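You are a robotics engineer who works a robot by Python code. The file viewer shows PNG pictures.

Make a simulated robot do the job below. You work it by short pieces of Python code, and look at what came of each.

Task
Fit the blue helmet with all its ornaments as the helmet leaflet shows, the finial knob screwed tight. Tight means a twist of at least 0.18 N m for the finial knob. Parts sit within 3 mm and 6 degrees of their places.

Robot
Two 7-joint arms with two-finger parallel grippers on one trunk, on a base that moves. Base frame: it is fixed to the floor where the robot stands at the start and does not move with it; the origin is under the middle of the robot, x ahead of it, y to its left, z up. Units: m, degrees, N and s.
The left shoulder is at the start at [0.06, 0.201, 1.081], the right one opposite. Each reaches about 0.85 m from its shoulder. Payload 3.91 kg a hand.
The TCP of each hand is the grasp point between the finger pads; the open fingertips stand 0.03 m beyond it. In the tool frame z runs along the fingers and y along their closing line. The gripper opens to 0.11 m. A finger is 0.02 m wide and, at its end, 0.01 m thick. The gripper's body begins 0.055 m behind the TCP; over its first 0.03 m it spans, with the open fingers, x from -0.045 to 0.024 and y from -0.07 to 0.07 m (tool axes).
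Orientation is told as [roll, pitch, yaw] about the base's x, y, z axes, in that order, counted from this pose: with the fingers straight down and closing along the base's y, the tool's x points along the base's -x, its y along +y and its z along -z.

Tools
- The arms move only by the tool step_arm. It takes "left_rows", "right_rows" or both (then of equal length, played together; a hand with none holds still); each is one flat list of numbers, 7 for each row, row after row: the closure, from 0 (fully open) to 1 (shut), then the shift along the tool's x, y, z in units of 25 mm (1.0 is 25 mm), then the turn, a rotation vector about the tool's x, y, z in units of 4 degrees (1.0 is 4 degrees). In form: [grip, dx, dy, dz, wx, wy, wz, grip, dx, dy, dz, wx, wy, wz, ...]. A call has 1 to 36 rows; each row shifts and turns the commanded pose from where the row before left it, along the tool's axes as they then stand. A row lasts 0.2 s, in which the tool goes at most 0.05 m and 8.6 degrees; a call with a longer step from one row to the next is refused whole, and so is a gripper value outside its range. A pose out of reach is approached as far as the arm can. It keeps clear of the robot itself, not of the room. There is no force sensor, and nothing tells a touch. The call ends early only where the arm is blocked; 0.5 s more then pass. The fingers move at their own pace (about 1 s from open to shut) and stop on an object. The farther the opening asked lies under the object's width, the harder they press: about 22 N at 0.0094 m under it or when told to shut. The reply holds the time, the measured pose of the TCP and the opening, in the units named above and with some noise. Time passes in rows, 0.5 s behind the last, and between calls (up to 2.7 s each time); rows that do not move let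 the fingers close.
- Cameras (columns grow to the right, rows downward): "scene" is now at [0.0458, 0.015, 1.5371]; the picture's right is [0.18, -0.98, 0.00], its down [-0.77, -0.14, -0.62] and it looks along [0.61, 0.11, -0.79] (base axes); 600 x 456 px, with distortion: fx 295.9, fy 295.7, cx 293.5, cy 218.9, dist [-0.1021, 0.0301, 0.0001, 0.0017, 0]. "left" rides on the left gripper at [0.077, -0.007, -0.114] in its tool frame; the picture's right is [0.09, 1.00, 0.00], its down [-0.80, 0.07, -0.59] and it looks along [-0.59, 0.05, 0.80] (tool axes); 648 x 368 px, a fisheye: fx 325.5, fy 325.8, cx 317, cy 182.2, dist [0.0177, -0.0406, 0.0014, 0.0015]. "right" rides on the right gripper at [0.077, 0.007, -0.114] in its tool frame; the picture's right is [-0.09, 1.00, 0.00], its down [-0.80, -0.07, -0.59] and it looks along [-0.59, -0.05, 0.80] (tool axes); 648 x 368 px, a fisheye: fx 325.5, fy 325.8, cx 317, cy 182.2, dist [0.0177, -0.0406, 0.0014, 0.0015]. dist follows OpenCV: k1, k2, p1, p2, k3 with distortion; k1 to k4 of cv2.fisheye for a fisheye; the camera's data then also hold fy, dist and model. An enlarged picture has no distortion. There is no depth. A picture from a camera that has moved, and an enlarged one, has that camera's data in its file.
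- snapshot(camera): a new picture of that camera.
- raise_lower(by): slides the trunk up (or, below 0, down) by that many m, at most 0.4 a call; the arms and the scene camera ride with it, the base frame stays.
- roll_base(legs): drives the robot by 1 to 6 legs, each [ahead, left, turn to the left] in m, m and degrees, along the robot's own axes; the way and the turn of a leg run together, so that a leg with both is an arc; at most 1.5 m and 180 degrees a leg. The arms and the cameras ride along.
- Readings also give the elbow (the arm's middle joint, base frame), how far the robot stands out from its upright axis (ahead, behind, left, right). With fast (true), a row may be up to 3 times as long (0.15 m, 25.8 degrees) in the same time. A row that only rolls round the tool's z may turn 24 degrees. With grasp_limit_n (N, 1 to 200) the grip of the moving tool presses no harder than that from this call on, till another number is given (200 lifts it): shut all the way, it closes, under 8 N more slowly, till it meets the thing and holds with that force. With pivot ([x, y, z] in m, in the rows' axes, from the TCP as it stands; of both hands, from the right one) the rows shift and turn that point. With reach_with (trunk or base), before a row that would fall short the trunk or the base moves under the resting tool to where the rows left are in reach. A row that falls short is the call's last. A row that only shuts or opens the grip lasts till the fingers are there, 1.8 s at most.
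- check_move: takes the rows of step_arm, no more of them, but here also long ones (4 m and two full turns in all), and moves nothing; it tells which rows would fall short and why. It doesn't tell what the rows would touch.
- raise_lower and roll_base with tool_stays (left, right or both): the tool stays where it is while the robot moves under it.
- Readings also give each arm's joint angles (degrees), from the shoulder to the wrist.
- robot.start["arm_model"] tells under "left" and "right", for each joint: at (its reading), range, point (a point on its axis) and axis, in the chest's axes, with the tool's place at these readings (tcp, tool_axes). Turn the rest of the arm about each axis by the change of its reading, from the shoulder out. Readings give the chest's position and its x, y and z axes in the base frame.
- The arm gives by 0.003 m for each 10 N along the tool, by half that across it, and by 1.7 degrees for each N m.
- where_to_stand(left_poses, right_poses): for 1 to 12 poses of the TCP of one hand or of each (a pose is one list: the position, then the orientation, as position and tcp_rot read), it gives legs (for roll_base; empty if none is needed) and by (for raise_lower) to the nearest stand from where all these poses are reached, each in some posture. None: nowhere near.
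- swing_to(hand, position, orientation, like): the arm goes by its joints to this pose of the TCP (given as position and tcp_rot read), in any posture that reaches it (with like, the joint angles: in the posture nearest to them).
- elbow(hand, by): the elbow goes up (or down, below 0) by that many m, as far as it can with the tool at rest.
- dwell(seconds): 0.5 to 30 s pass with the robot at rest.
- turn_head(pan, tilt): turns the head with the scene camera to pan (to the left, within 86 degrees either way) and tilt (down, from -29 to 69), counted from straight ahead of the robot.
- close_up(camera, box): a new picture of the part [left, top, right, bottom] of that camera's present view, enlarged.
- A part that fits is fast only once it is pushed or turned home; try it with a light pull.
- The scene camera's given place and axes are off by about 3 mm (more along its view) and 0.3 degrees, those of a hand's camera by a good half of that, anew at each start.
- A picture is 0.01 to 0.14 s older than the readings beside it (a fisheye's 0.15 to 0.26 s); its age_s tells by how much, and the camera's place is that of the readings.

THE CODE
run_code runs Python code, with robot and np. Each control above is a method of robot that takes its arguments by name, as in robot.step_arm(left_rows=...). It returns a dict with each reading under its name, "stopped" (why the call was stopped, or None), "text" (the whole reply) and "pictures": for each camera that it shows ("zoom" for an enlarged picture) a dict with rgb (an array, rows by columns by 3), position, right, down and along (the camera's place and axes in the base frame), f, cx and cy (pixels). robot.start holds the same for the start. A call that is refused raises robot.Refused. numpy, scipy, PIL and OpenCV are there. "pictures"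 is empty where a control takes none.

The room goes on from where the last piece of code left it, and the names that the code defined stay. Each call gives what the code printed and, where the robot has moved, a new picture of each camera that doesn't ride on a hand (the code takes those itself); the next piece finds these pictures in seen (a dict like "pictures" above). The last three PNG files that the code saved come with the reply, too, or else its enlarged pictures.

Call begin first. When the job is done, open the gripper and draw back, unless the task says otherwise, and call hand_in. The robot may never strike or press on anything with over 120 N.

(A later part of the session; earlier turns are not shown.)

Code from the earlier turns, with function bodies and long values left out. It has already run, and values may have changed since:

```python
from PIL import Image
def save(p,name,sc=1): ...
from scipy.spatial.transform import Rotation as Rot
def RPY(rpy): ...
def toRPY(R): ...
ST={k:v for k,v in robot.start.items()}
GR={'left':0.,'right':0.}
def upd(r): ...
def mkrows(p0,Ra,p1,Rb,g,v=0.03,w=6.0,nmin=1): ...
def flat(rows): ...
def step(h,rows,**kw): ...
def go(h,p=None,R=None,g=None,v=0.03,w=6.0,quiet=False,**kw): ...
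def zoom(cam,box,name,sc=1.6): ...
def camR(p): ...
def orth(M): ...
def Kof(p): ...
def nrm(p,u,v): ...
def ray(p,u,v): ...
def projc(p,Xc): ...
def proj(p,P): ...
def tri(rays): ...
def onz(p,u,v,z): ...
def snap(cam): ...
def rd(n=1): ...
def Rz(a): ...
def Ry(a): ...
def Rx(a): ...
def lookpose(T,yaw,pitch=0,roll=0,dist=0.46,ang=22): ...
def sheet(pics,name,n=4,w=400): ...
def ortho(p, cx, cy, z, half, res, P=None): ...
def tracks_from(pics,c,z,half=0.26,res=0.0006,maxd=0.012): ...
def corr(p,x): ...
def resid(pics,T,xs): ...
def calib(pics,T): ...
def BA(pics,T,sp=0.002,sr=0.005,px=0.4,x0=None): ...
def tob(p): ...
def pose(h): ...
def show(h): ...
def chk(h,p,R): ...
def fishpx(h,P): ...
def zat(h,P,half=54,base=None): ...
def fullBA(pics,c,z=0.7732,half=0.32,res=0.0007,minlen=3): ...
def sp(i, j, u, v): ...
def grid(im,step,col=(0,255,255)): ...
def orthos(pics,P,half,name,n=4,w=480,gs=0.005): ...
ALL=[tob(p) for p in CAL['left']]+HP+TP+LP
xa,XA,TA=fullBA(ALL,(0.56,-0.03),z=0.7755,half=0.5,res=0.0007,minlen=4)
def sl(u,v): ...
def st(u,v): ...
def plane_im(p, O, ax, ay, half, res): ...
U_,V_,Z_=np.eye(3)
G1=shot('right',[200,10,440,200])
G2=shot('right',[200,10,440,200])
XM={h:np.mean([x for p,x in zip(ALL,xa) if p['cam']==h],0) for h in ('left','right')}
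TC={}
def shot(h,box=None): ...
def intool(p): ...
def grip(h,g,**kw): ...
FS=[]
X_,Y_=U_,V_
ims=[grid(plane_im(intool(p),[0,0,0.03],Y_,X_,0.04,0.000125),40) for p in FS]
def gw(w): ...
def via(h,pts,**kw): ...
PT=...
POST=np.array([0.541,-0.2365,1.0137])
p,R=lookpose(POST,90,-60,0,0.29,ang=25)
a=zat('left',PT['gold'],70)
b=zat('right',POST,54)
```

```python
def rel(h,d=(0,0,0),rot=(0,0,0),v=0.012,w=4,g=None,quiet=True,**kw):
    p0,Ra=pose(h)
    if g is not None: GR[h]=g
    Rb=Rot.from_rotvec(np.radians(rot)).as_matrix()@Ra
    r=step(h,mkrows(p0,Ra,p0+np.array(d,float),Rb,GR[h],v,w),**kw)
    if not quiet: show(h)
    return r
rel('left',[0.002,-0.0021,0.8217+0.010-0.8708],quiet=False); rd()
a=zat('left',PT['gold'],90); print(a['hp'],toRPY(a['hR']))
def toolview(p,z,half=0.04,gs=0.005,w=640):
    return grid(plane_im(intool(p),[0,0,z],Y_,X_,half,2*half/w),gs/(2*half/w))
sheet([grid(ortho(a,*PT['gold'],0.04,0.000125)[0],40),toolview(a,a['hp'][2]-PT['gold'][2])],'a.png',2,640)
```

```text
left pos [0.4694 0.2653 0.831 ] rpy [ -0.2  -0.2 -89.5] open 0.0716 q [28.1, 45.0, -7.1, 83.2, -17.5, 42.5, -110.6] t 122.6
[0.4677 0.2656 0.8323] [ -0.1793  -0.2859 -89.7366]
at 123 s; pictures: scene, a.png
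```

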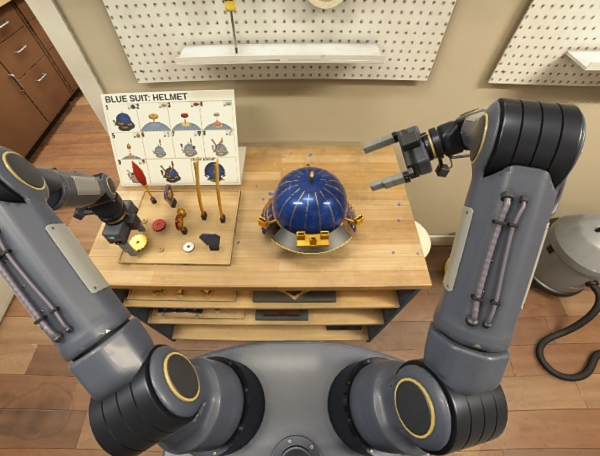

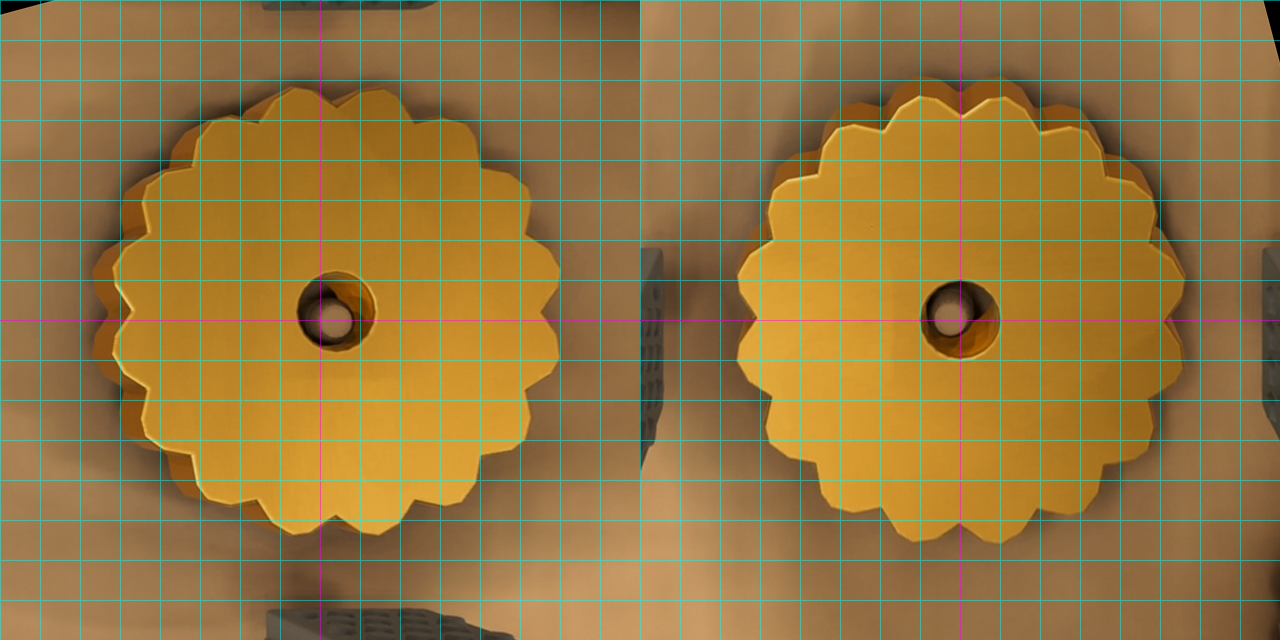

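```python
def hp(h):
    s=shot(h); return s['hp'],s['hR']
def goto(h,p,R=None,v=0.03,w=6,g=None,**kw):
    # move using the camera-derived hand pose (less noisy than the TCP reading)
    p0,Ra=hp(h)
    if R is None: R=Ra
    R=np.array(R,float)
    if R.shape==(3,): R=RPY(R)
    if g is not None: GR[h]=g
    return step(h,mkrows(p0,Ra,np.array(p,float),R,GR[h],v,w),**kw)
def sh(h):
    p,R=hp(h); print(h,'hp',p,toRPY(R).round(2),'open',ST[h+'_opening'],'q7',ST[h+'_joint angles'][6],'t',ST['clock'])
rel('left',[0,0.0005,-0.009],v=0.005); sh('left')
grip('left',1.0); sh('left')
a=shot('left',[230,70,410,190])
rel('left',[0,0,0.02],v=0.005); rel('left',[0,0,0.05]); sh('left')
b=shot('left',[230,70,410,190])
sheet([toolview(a,0.0235),toolview(b,0.0235)],'a.png',2,640)
```

```text
left hp [0.4673 0.2671 0.8241] [ -0.18  -0.18 -89.62] open 0.0716 q7 -110.6 t 123.8
left hp [0.468  0.2668 0.8233] [  0.13  -0.22 -89.61] open 0.0547 q7 -110.7 t 124.9
left hp [0.4679 0.2666 0.8931] [  0.12  -0.19 -89.62] open 0.0547 q7 -111.7 t 127.5
at 128 s; pictures: scene, a.png
```

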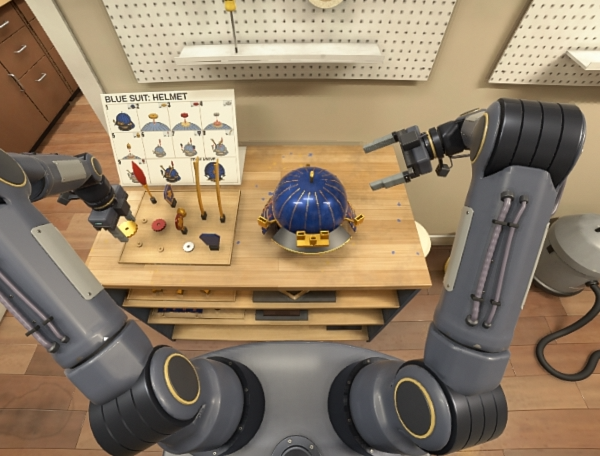

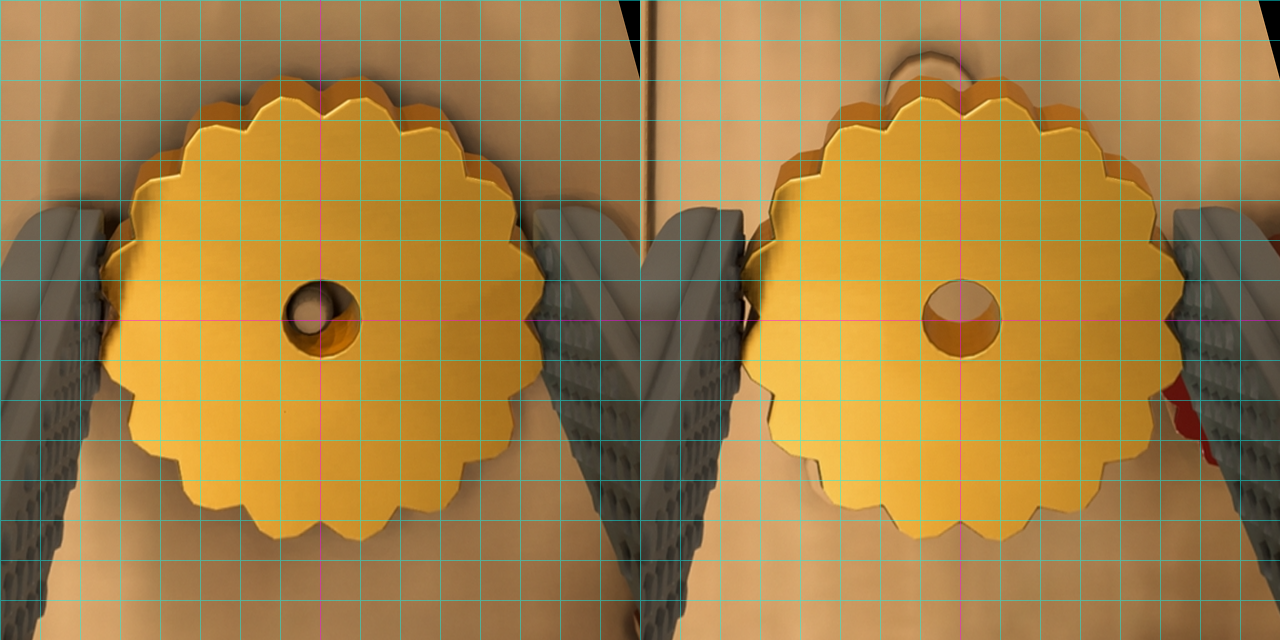

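```python
via('left',[([0.46,0.26,1.09],[0,0,-90]),([0.541,-0.2365,1.09],[0,0,0])],w=8)
rd(); goto('left',[0.541,-0.2365,1.052],[0,0,0],v=0.012); rd(); sh('left')
def postviews(zt=0.0235,name='a.png',zr=0.977):
    a=shot('left',[230,30,410,190]); b=zat('right',POST,54)
    c=a['hp']+a['hR']@np.array([0,0,zt])
    sheet([grid(ortho(a,POST[0],POST[1],c[2],0.04,0.000125)[0],40),grid(ortho(a,POST[0],POST[1],zr,0.04,0.000125)[0],40),grid(plane_im(b,POST,U_,Z_,0.04,0.000125),40)],name,3,640)
    return a,b
a,b=postviews()
```

```text
left pos [0.4601 0.2615 1.0897] rpy [ -0.2   0.3 -90.1] open 0.0547 q [18.5, 21.0, -6.0, 73.8, -16.9, 77.4, -111.6] t 129.4
left pos [ 0.5404 -0.2366  1.0909] rpy [ 0.   0.2 -0.3] open 0.0547 q [-36.3, 51.6, -9.0, 55.4, -10.3, 83.6, 31.6] t 134.0
left hp [ 0.5423 -0.2377  1.05  ] [0.05 0.05 0.17] open 0.0547 q7 32.2 t 136.2
at 136 s; pictures: scene, a.png
```

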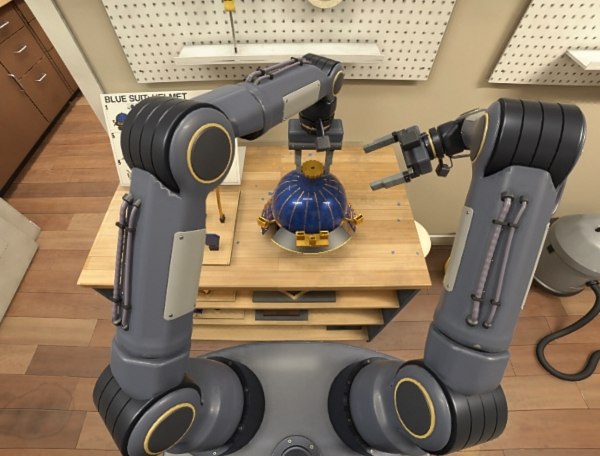

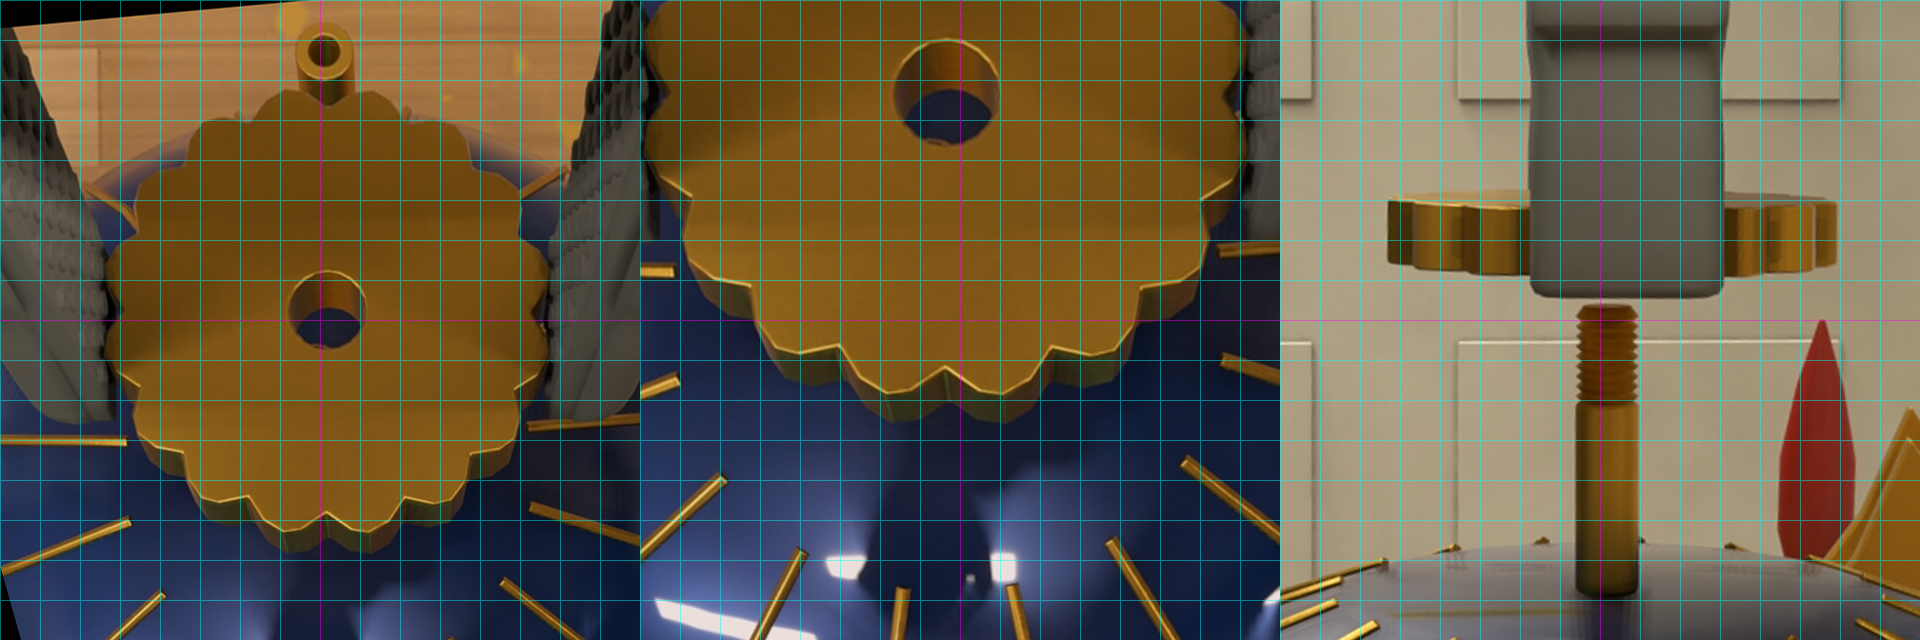

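```python
rel('left',[-0.0007,0.0024,-0.002]); rd(); sh('left')
a,b=postviews()
```

```text
left hp [ 0.542  -0.2358  1.0485] [0.12 0.11 0.16] open 0.0547 q7 31.3 t 137.2
at 137 s; pictures: scene, a.png
```

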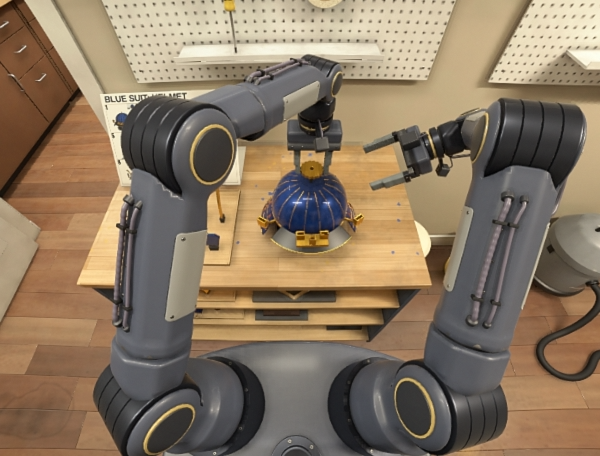

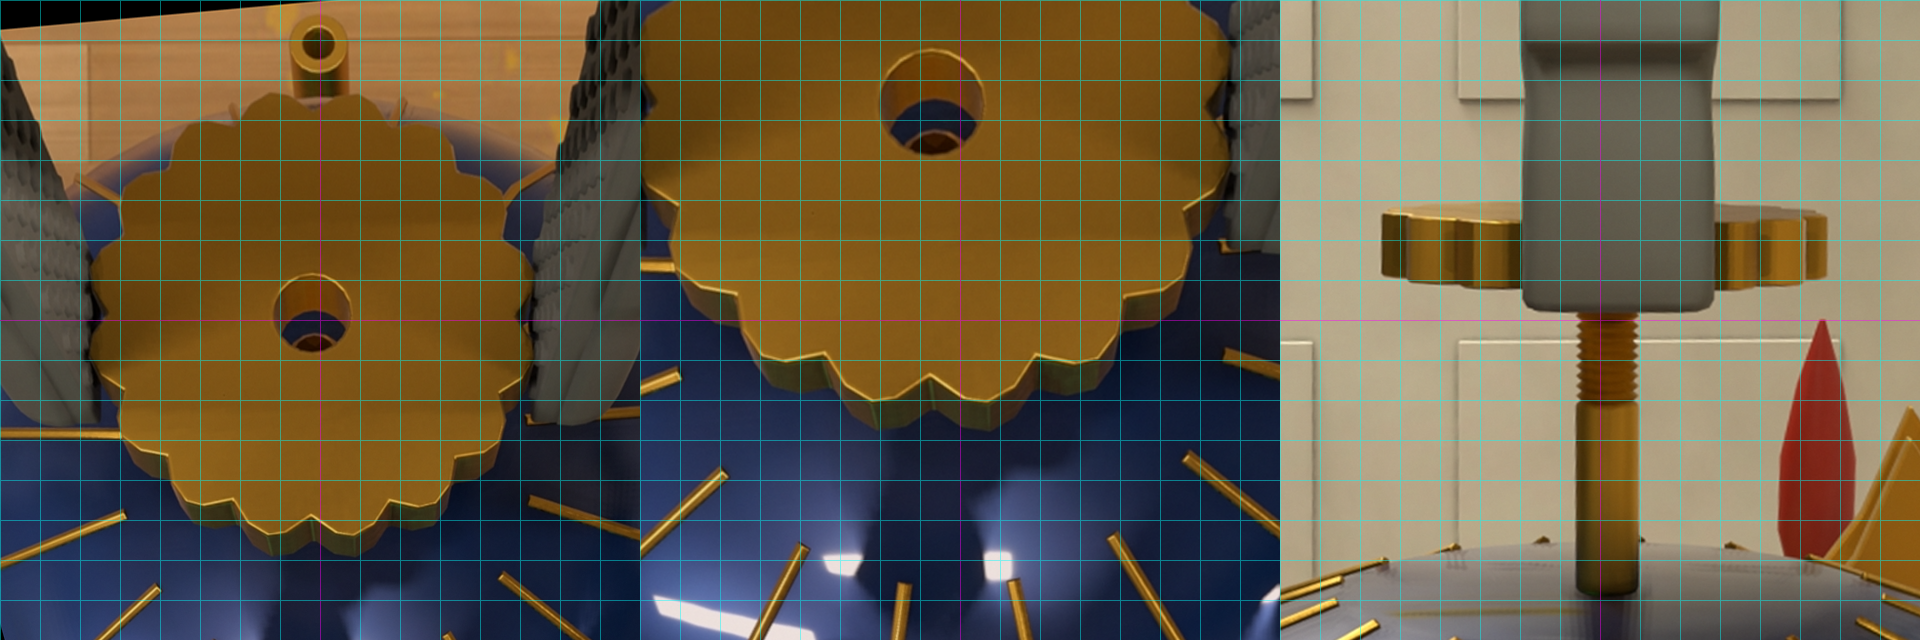

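```python
rel('left',[0.0002,0.0003,-0.012],v=0.003); rd(); sh('left')
a,b=postviews(name='a.png')
```

```text
left hp [ 0.5404 -0.2345  1.0358] [0.12 0.17 0.1 ] open 0.0547 q7 31.4 t 139.0
at 139 s; pictures: scene, a.png
```

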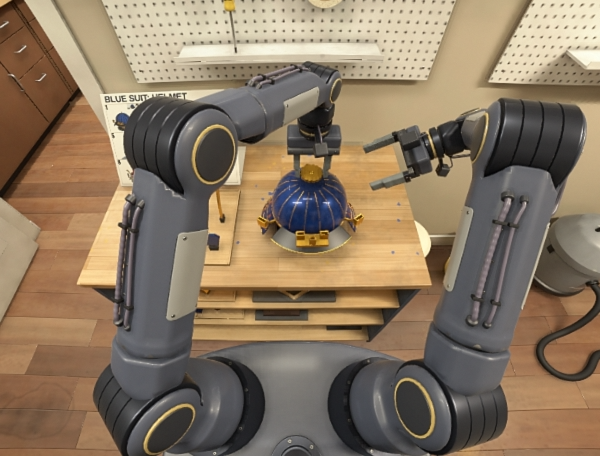

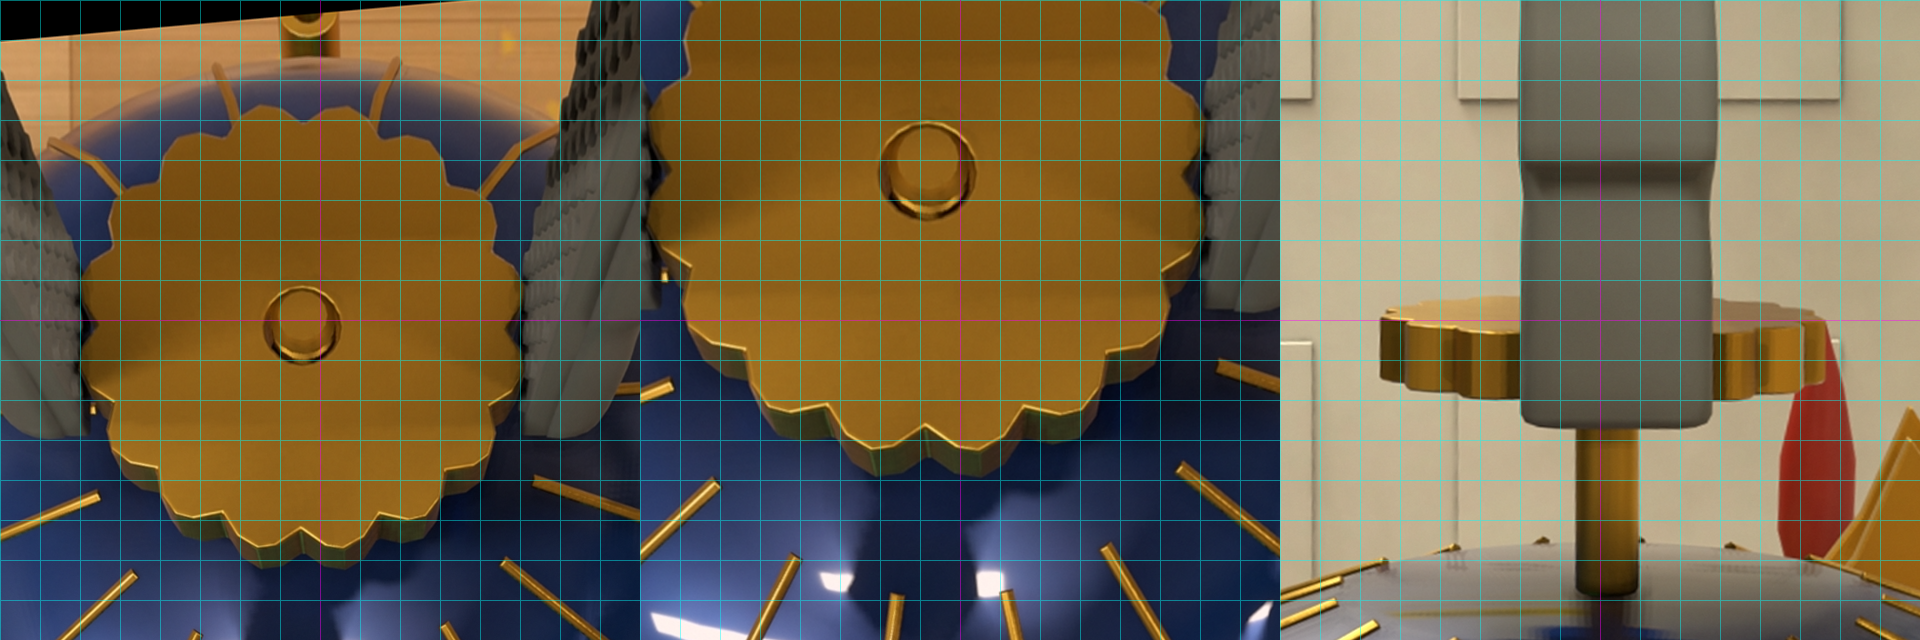

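```python
rel('left',[0.0002,0,-0.0253],v=0.004); rd(); sh('left')
b1=zat('right',POST-[0,0,0.02],54)
grip('left',gw(0.07)); rel('left',[0,0,0.075]); rd()
b2=zat('right',POST-[0,0,0.02],54); a=shot('left',[230,30,410,190])
sheet([grid(plane_im(b,POST-[0,0,0.02],U_,Z_,0.04,0.000125),40) for b in (b1,b2)]+[a],'a.png',3,640)
```

```text
left hp [ 0.5421 -0.2357  1.0111] [ 0.05 -0.01  0.03] open 0.0547 q7 31.6 t 141.1
at 144 s; pictures: scene, a.png
```

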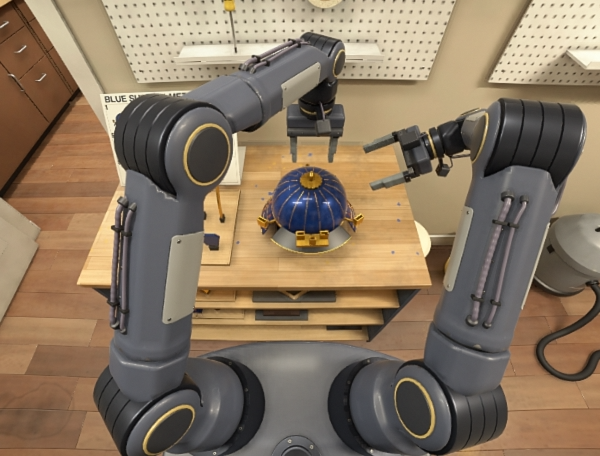

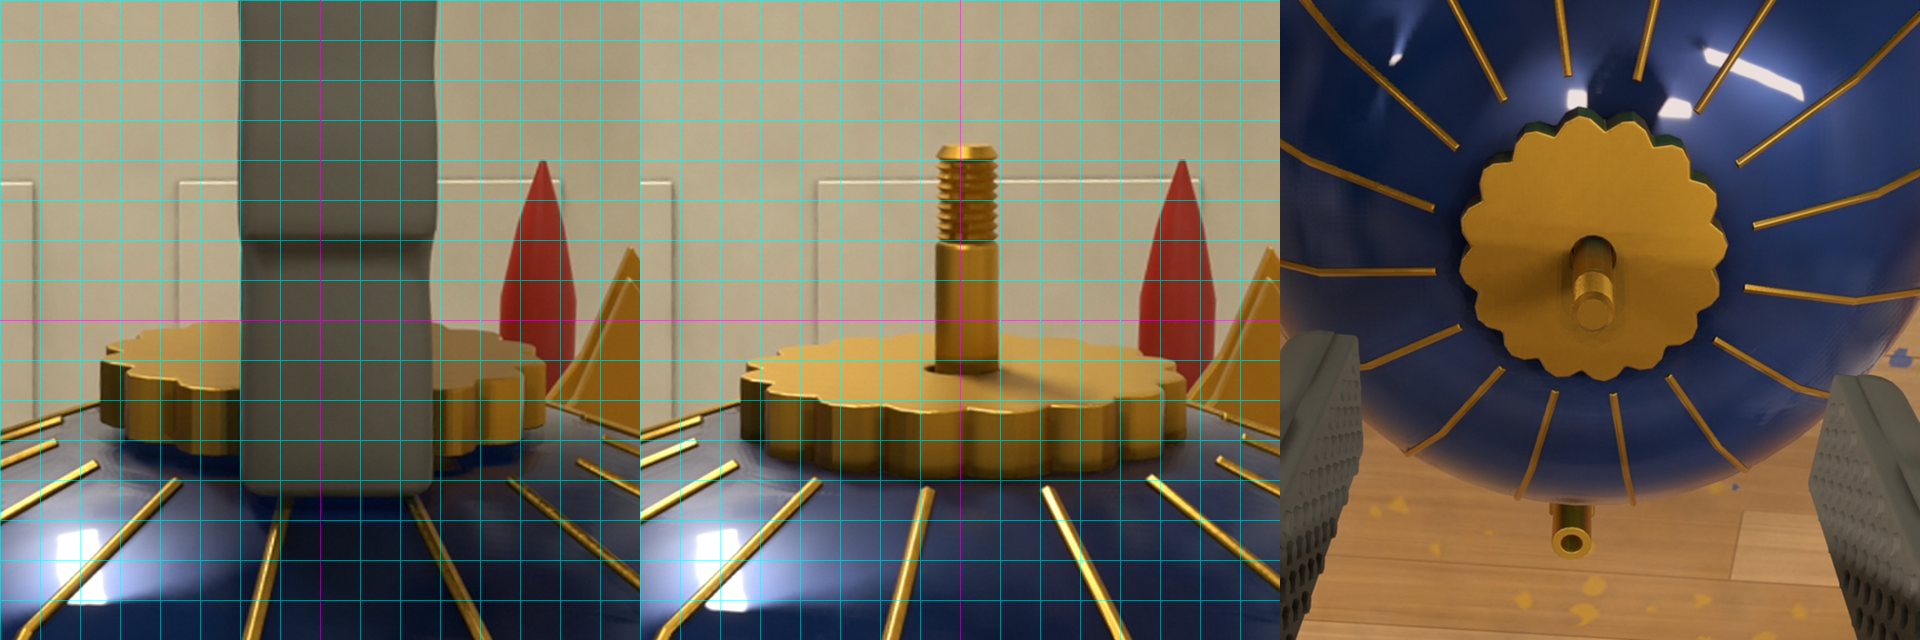

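```python
GR['left']=gw(0.06)
via('left',[([0.50,0.10,1.09],[0,0,-60]),([*PT['red'][:2],1.03],[0,0,-90]),([*PT['red'][:2],0.86],[0,0,-90])],w=8)
rd(); goto('left',[*PT['red'][:2],0.834],[0,0,-90],v=0.012); rd(); sh('left')
a=zat('left',PT['red'],90)
sheet([grid(ortho(a,*PT['red'],0.04,0.000125)[0],40),toolview(a,a['hp'][2]-PT['red'][2])],'a.png',2,640)
```

```text
left pos [0.4992 0.0994 1.0871] rpy [ -0.2  -0.5 -60.1] open 0.06 q [-1.3, 23.6, -5.2, 80.7, -18.0, 75.1, -59.1] t 147.7
left pos [0.5301 0.2201 1.0311] rpy [ -0.2   0.2 -89.8] open 0.06 q [16.6, 33.4, -2.0, 67.7, -18.9, 73.2, -103.5] t 149.3
left pos [0.5316 0.2216 0.8596] rpy [  0.3   0.1 -89.7] open 0.06 q [22.2, 47.8, -3.2, 74.6, -20.7, 50.6, -101.9] t 150.9
left hp [0.5293 0.2209 0.8326] [  0.19  -0.12 -90.12] open 0.06 q7 -102.1 t 153.0
at 153 s; pictures: scene, a.png
```

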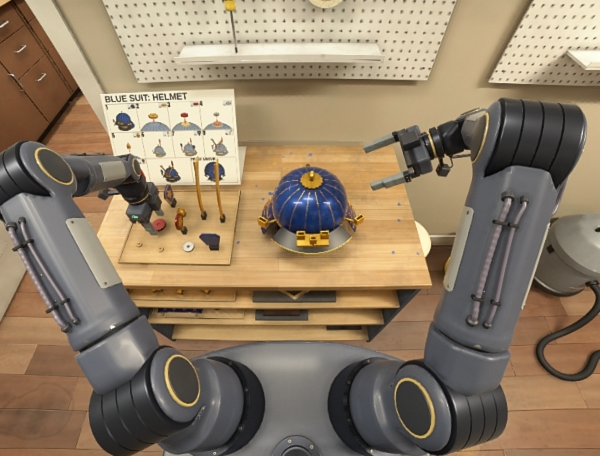

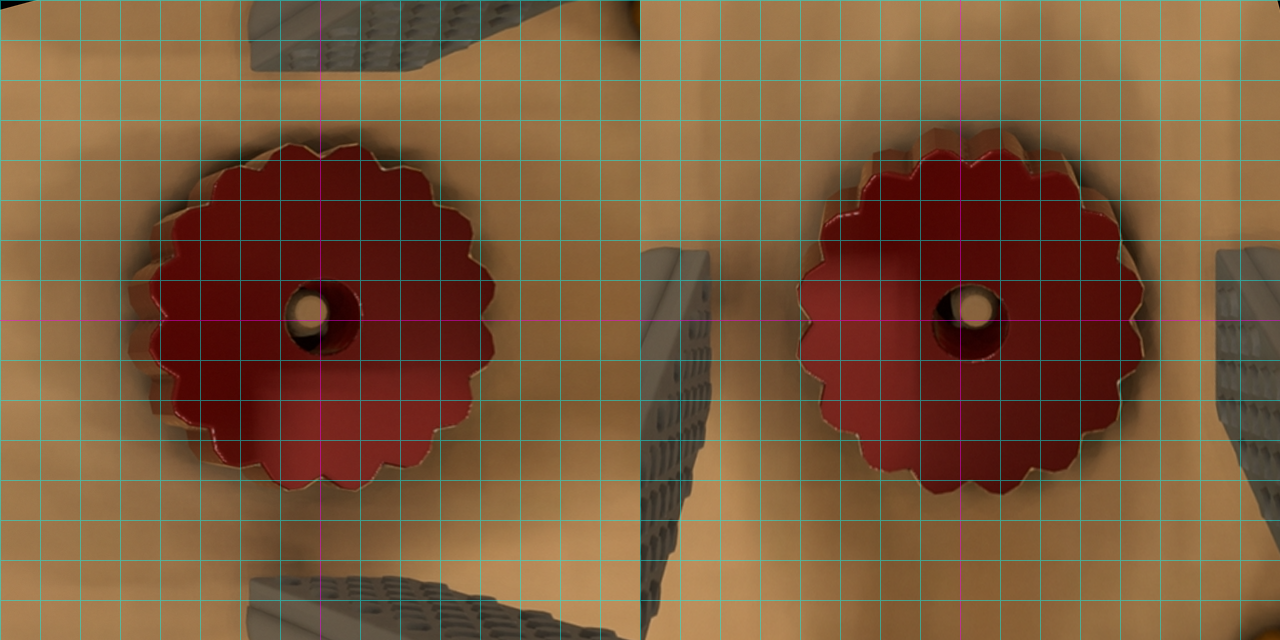

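```python
rel('left',[0.0013,-0.0003,-0.0094],v=0.005); grip('left',1.0); sh('left')
rel('left',[0,0,0.02],v=0.005); rel('left',[0,0,0.05]); sh('left')
c=shot('left',[230,70,410,190]); Image.fromarray(toolview(c,0.025)).save('b.png')
assert 0.04<ST['left_opening']<0.046
via('left',[([0.52,0.21,1.09],[0,0,-90]),([0.541,-0.2365,1.09],[0,0,0])],w=8)
rd(); goto('left',[0.5413,-0.2352,1.054],[0,0,0],v=0.012); rd(); sh('left')
a,b=postviews(0.025)
```

```text
left hp [0.53   0.2203 0.8255] [  0.06  -0.17 -90.12] open 0.0432 q7 -102.0 t 154.9
left hp [0.5289 0.22   0.8962] [  0.06  -0.2  -90.16] open 0.0432 q7 -102.3 t 157.5
left pos [0.5206 0.2114 1.0896] rpy [ -0.4  -0.3 -90.1] open 0.0432 q [14.8, 29.1, 0.0, 65.1, -19.5, 81.4, -102.9] t 159.5
left pos [ 0.5402 -0.2362  1.0908] rpy [-0.2 -0.1 -0.1] open 0.0432 q [-37.1, 51.5, -11.0, 56.1, -8.9, 82.8, 31.1] t 163.7
left hp [ 0.5419 -0.2353  1.0536] [-0.08 -0.08 -0.02] open 0.0432 q7 31.2 t 166.0
at 166 s; pictures: scene, b.png, a.png
```

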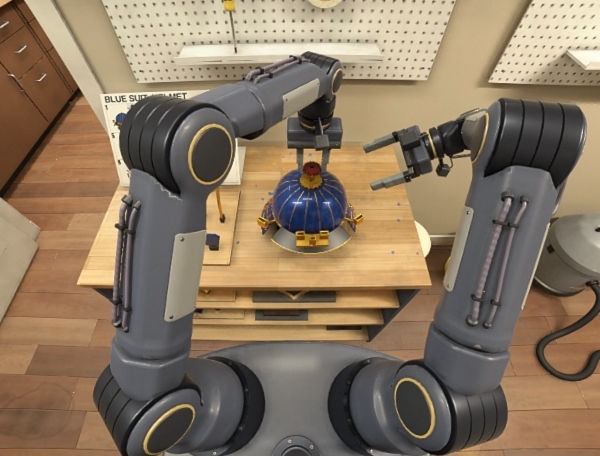

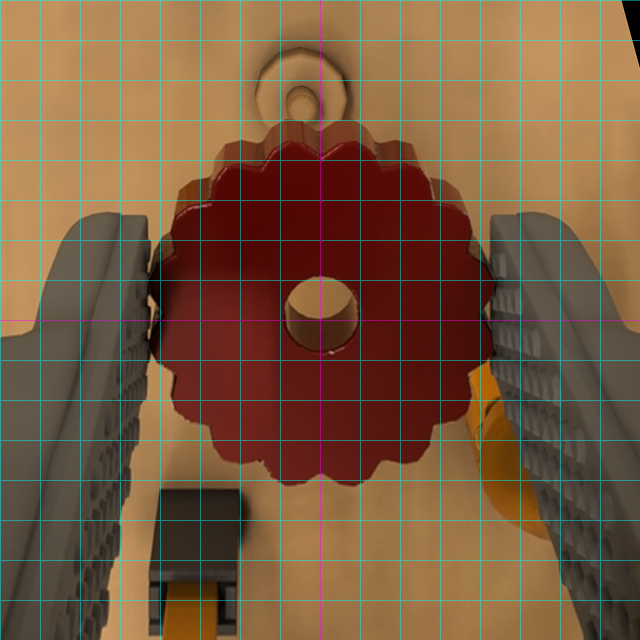

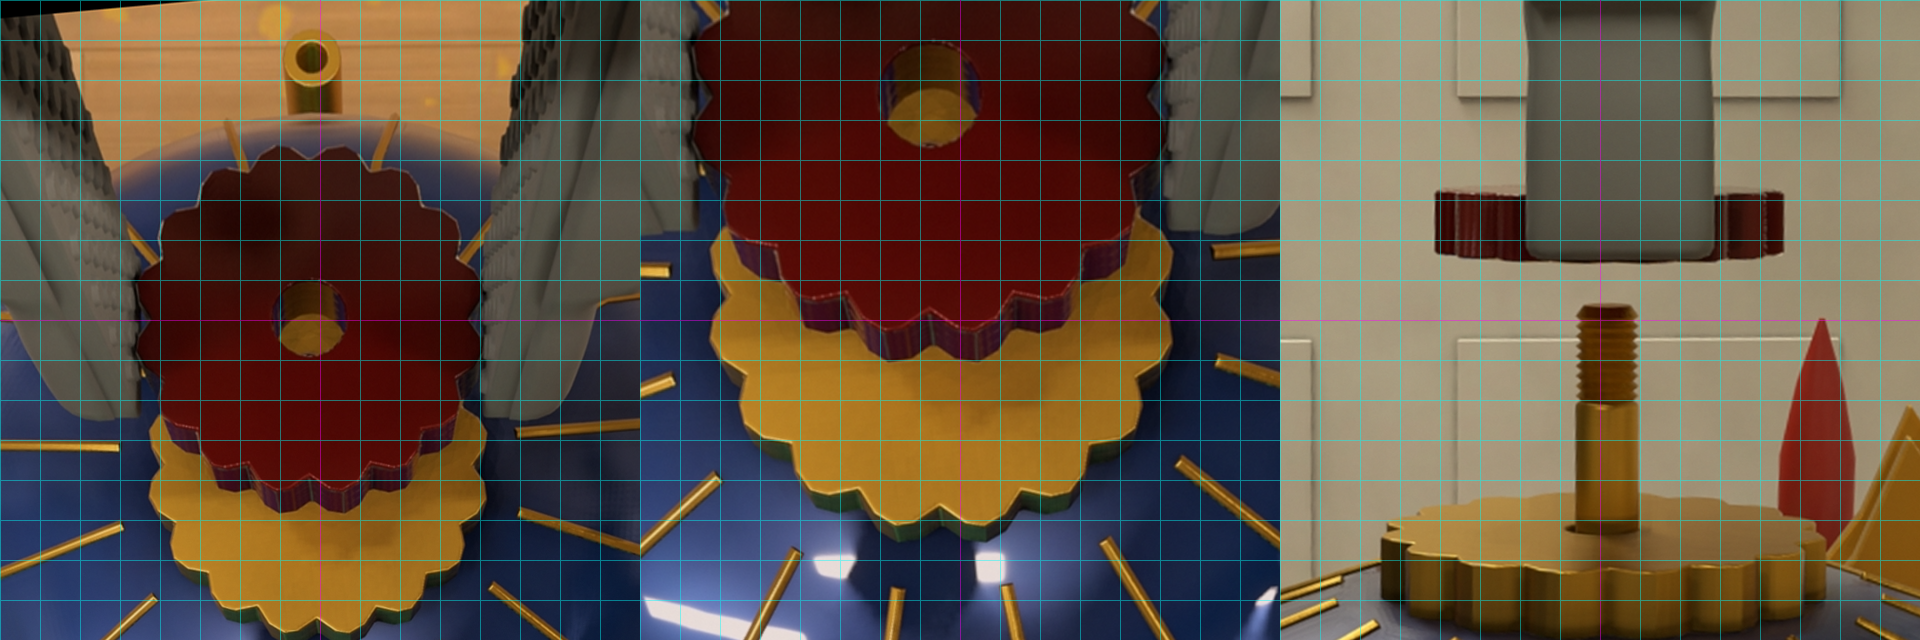

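```python
rel('left',[-0.0003,0.0008,-0.0045]); rd(); a,b=postviews(0.025,'a.png')
rel('left',[0,0,-0.011],v=0.003); rd(); sh('left')
a,b=postviews(0.025,'b.png')
```

```text
left hp [ 0.5428 -0.235   1.0395] [-0.09 -0.16 -0.07] open 0.0432 q7 31.2 t 168.7
at 169 s; pictures: scene, a.png, b.png
```

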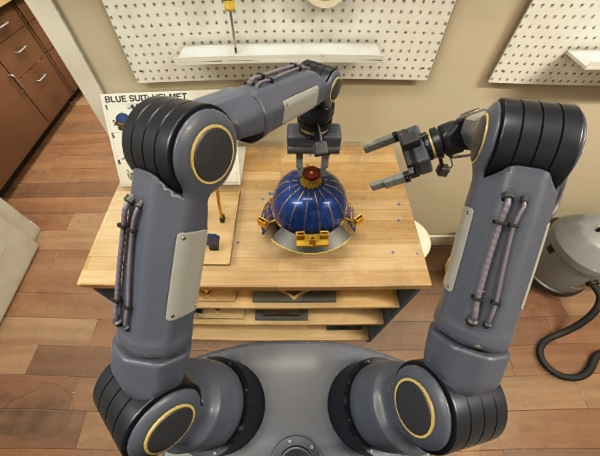

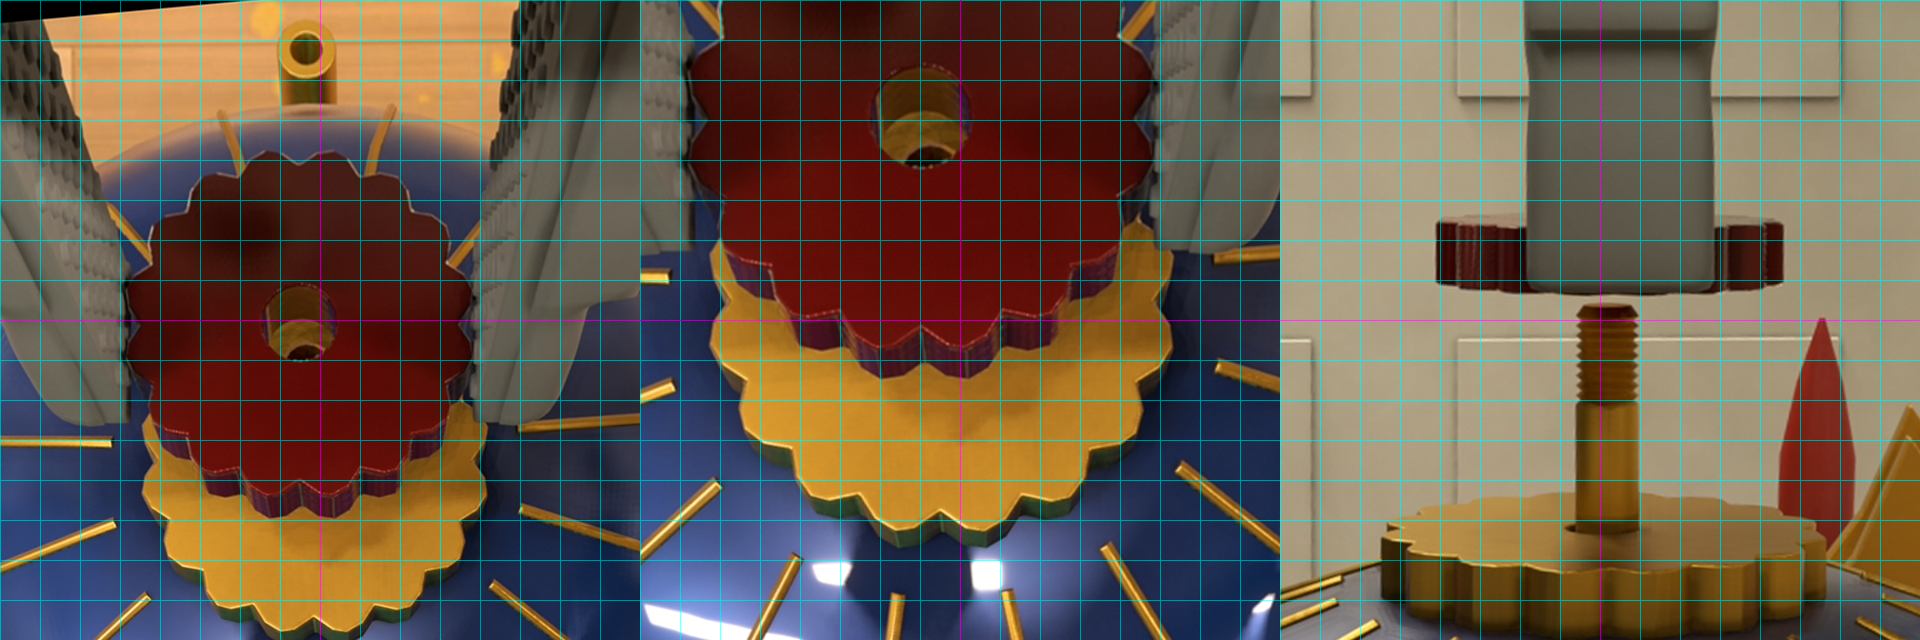

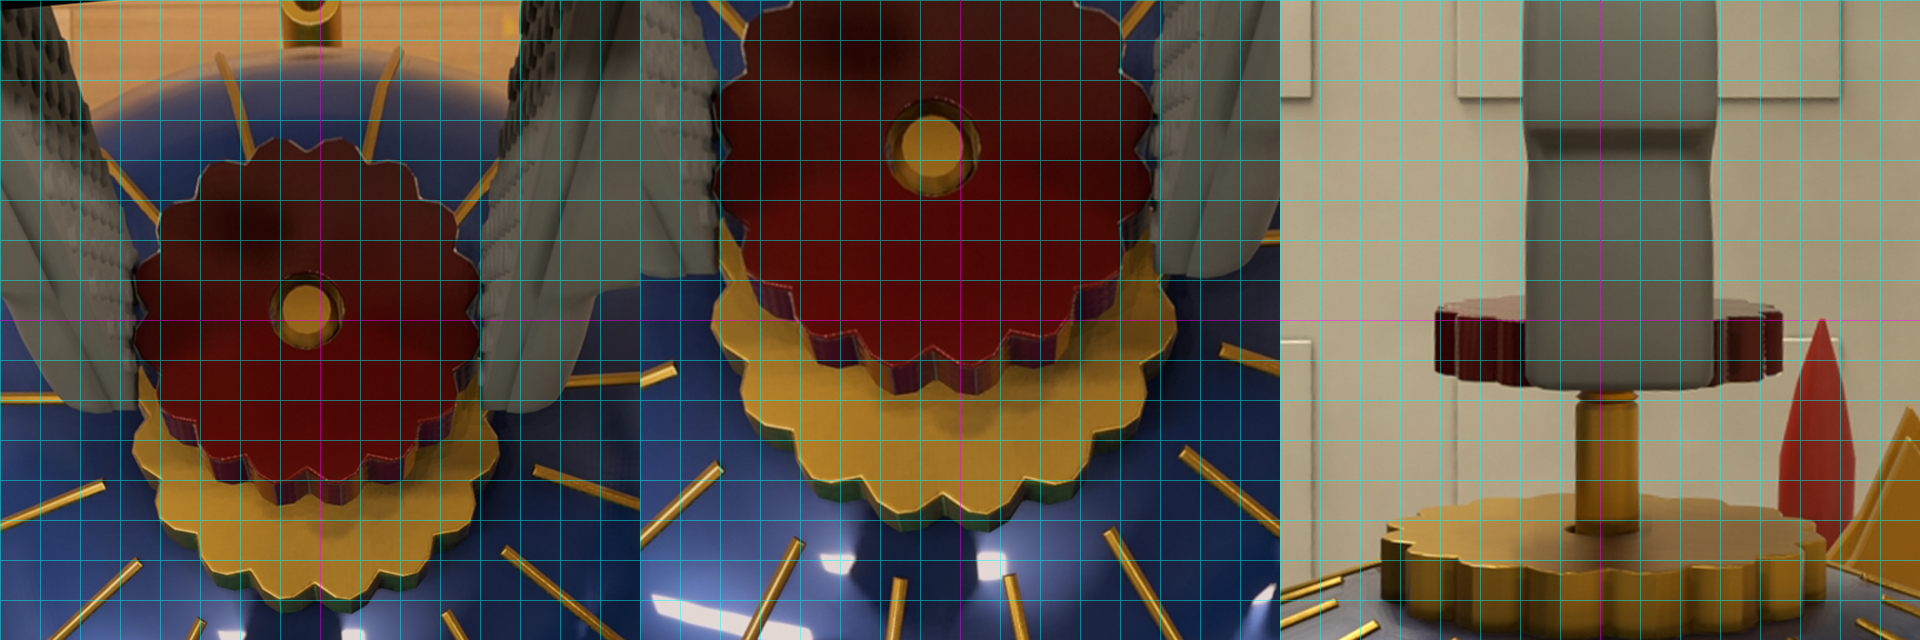

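```python
rel('left',[0,0,-0.0192],v=0.004); rd(); sh('left')
grip('left',gw(0.058)); rel('left',[0,0,0.07]); rd()
b2=zat('right',POST-[0,0,0.02],54)
GR['left']=gw(0.046)
via('left',[([0.46,0.08,1.08],[0,0,45]),([*PT['silver'][:2],1.0],[0,0,45]),([*PT['silver'][:2],0.87],[0,0,45])],w=8)
rd(); goto('left',[*PT['silver'][:2],0.830],[0,0,45],v=0.012); rd(); sh('left')
a=zat('left',PT['silver'],90)
sheet([grid(plane_im(b2,POST-[0,0,0.02],U_,Z_,0.04,0.000125),40),grid(ortho(a,*PT['silver'],0.04,0.000125)[0],40),toolview(a,a['hp'][2]-PT['silver'][2])],'a.png',3,640)
```

```text
left hp [ 0.5419 -0.235   1.0207] [-0.09 -0.01 -0.03] open 0.0432 q7 31.3 t 170.5
left pos [0.4612 0.0809 1.0807] rpy [ 0.1 -0.5 44.9] open 0.0462 q [-21.8, 19.5, -28.4, 91.6, -12.0, 69.4, 43.7] t 176.9
left pos [0.4583 0.1131 0.9984] rpy [-0.1  0.  44.9] open 0.0462 q [-13.1, 24.9, -28.8, 97.7, -9.2, 55.7, 36.7] t 178.0
left pos [0.4556 0.1099 0.8704] rpy [ 0.   0.3 45.2] open 0.0462 q [-4.4, 39.9, -25.8, 102.1, -5.2, 35.7, 33.9] t 179.4
left hp [0.4586 0.1136 0.8306] [ 0.15  0.09 45.24] open 0.0462 q7 32.7 t 181.6
at 182 s; pictures: scene, a.png
```

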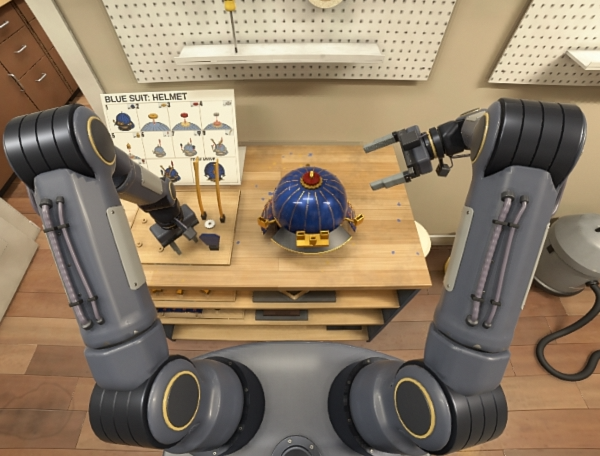

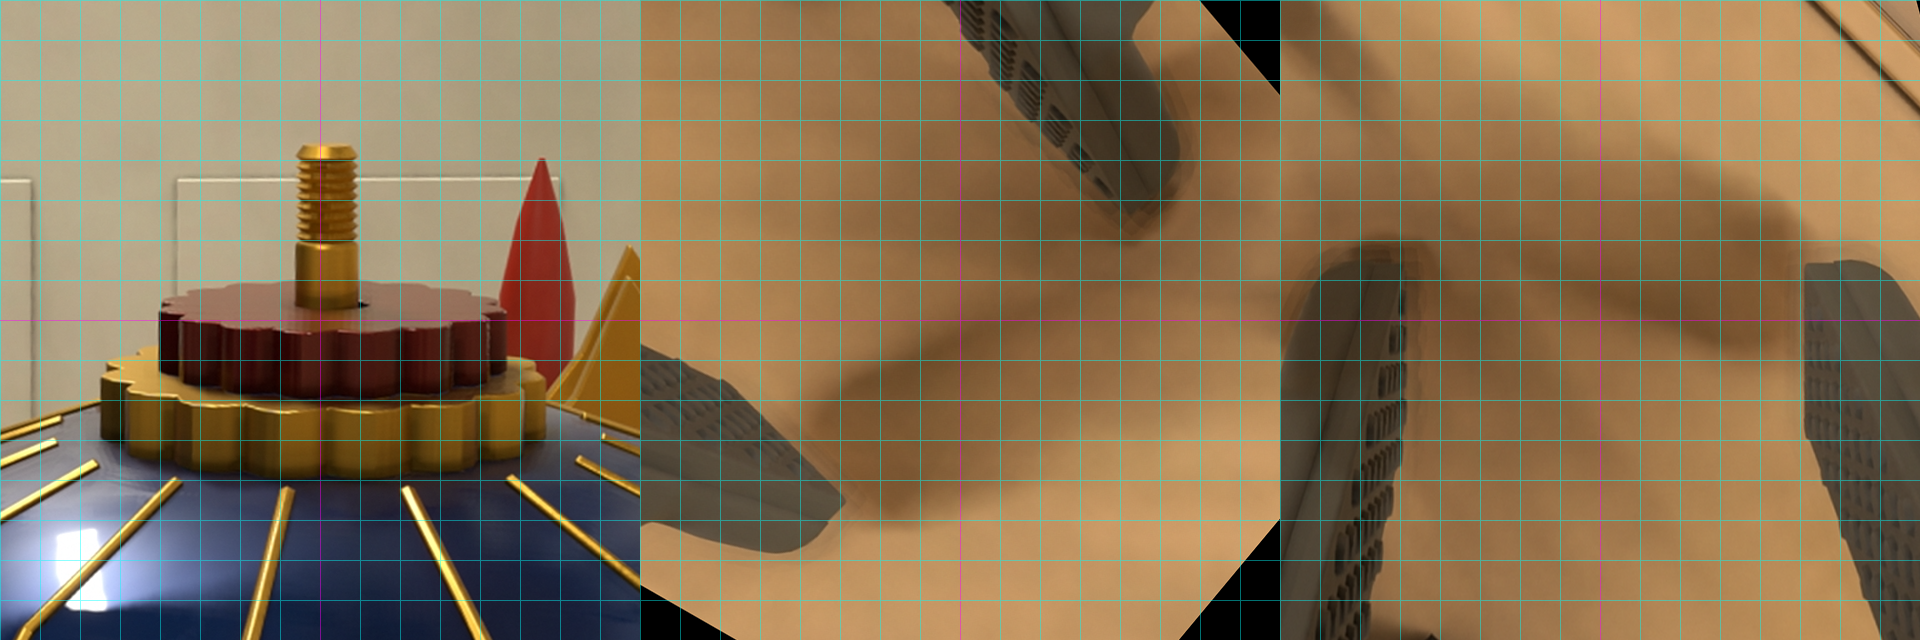

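```python
a=shot('left'); save(a,'b.png',1.8)
rel('left',[0,0,0.20],v=0.03); 
via('left',[([0.33,0.30,1.10],[0,0,0])],w=8); rd()
z=shot('scene',[115,150,255,270]); save(z,'a.png',2)
```

```text
left pos [0.3281 0.2992 1.0991] rpy [ 0.1  0.  -0.2] open 0.0462 q [6.5, 4.9, -33.1, 90.4, -13.4, 72.9, -37.0] t 185.6
at 186 s; pictures: scene, b.png, a.png
```

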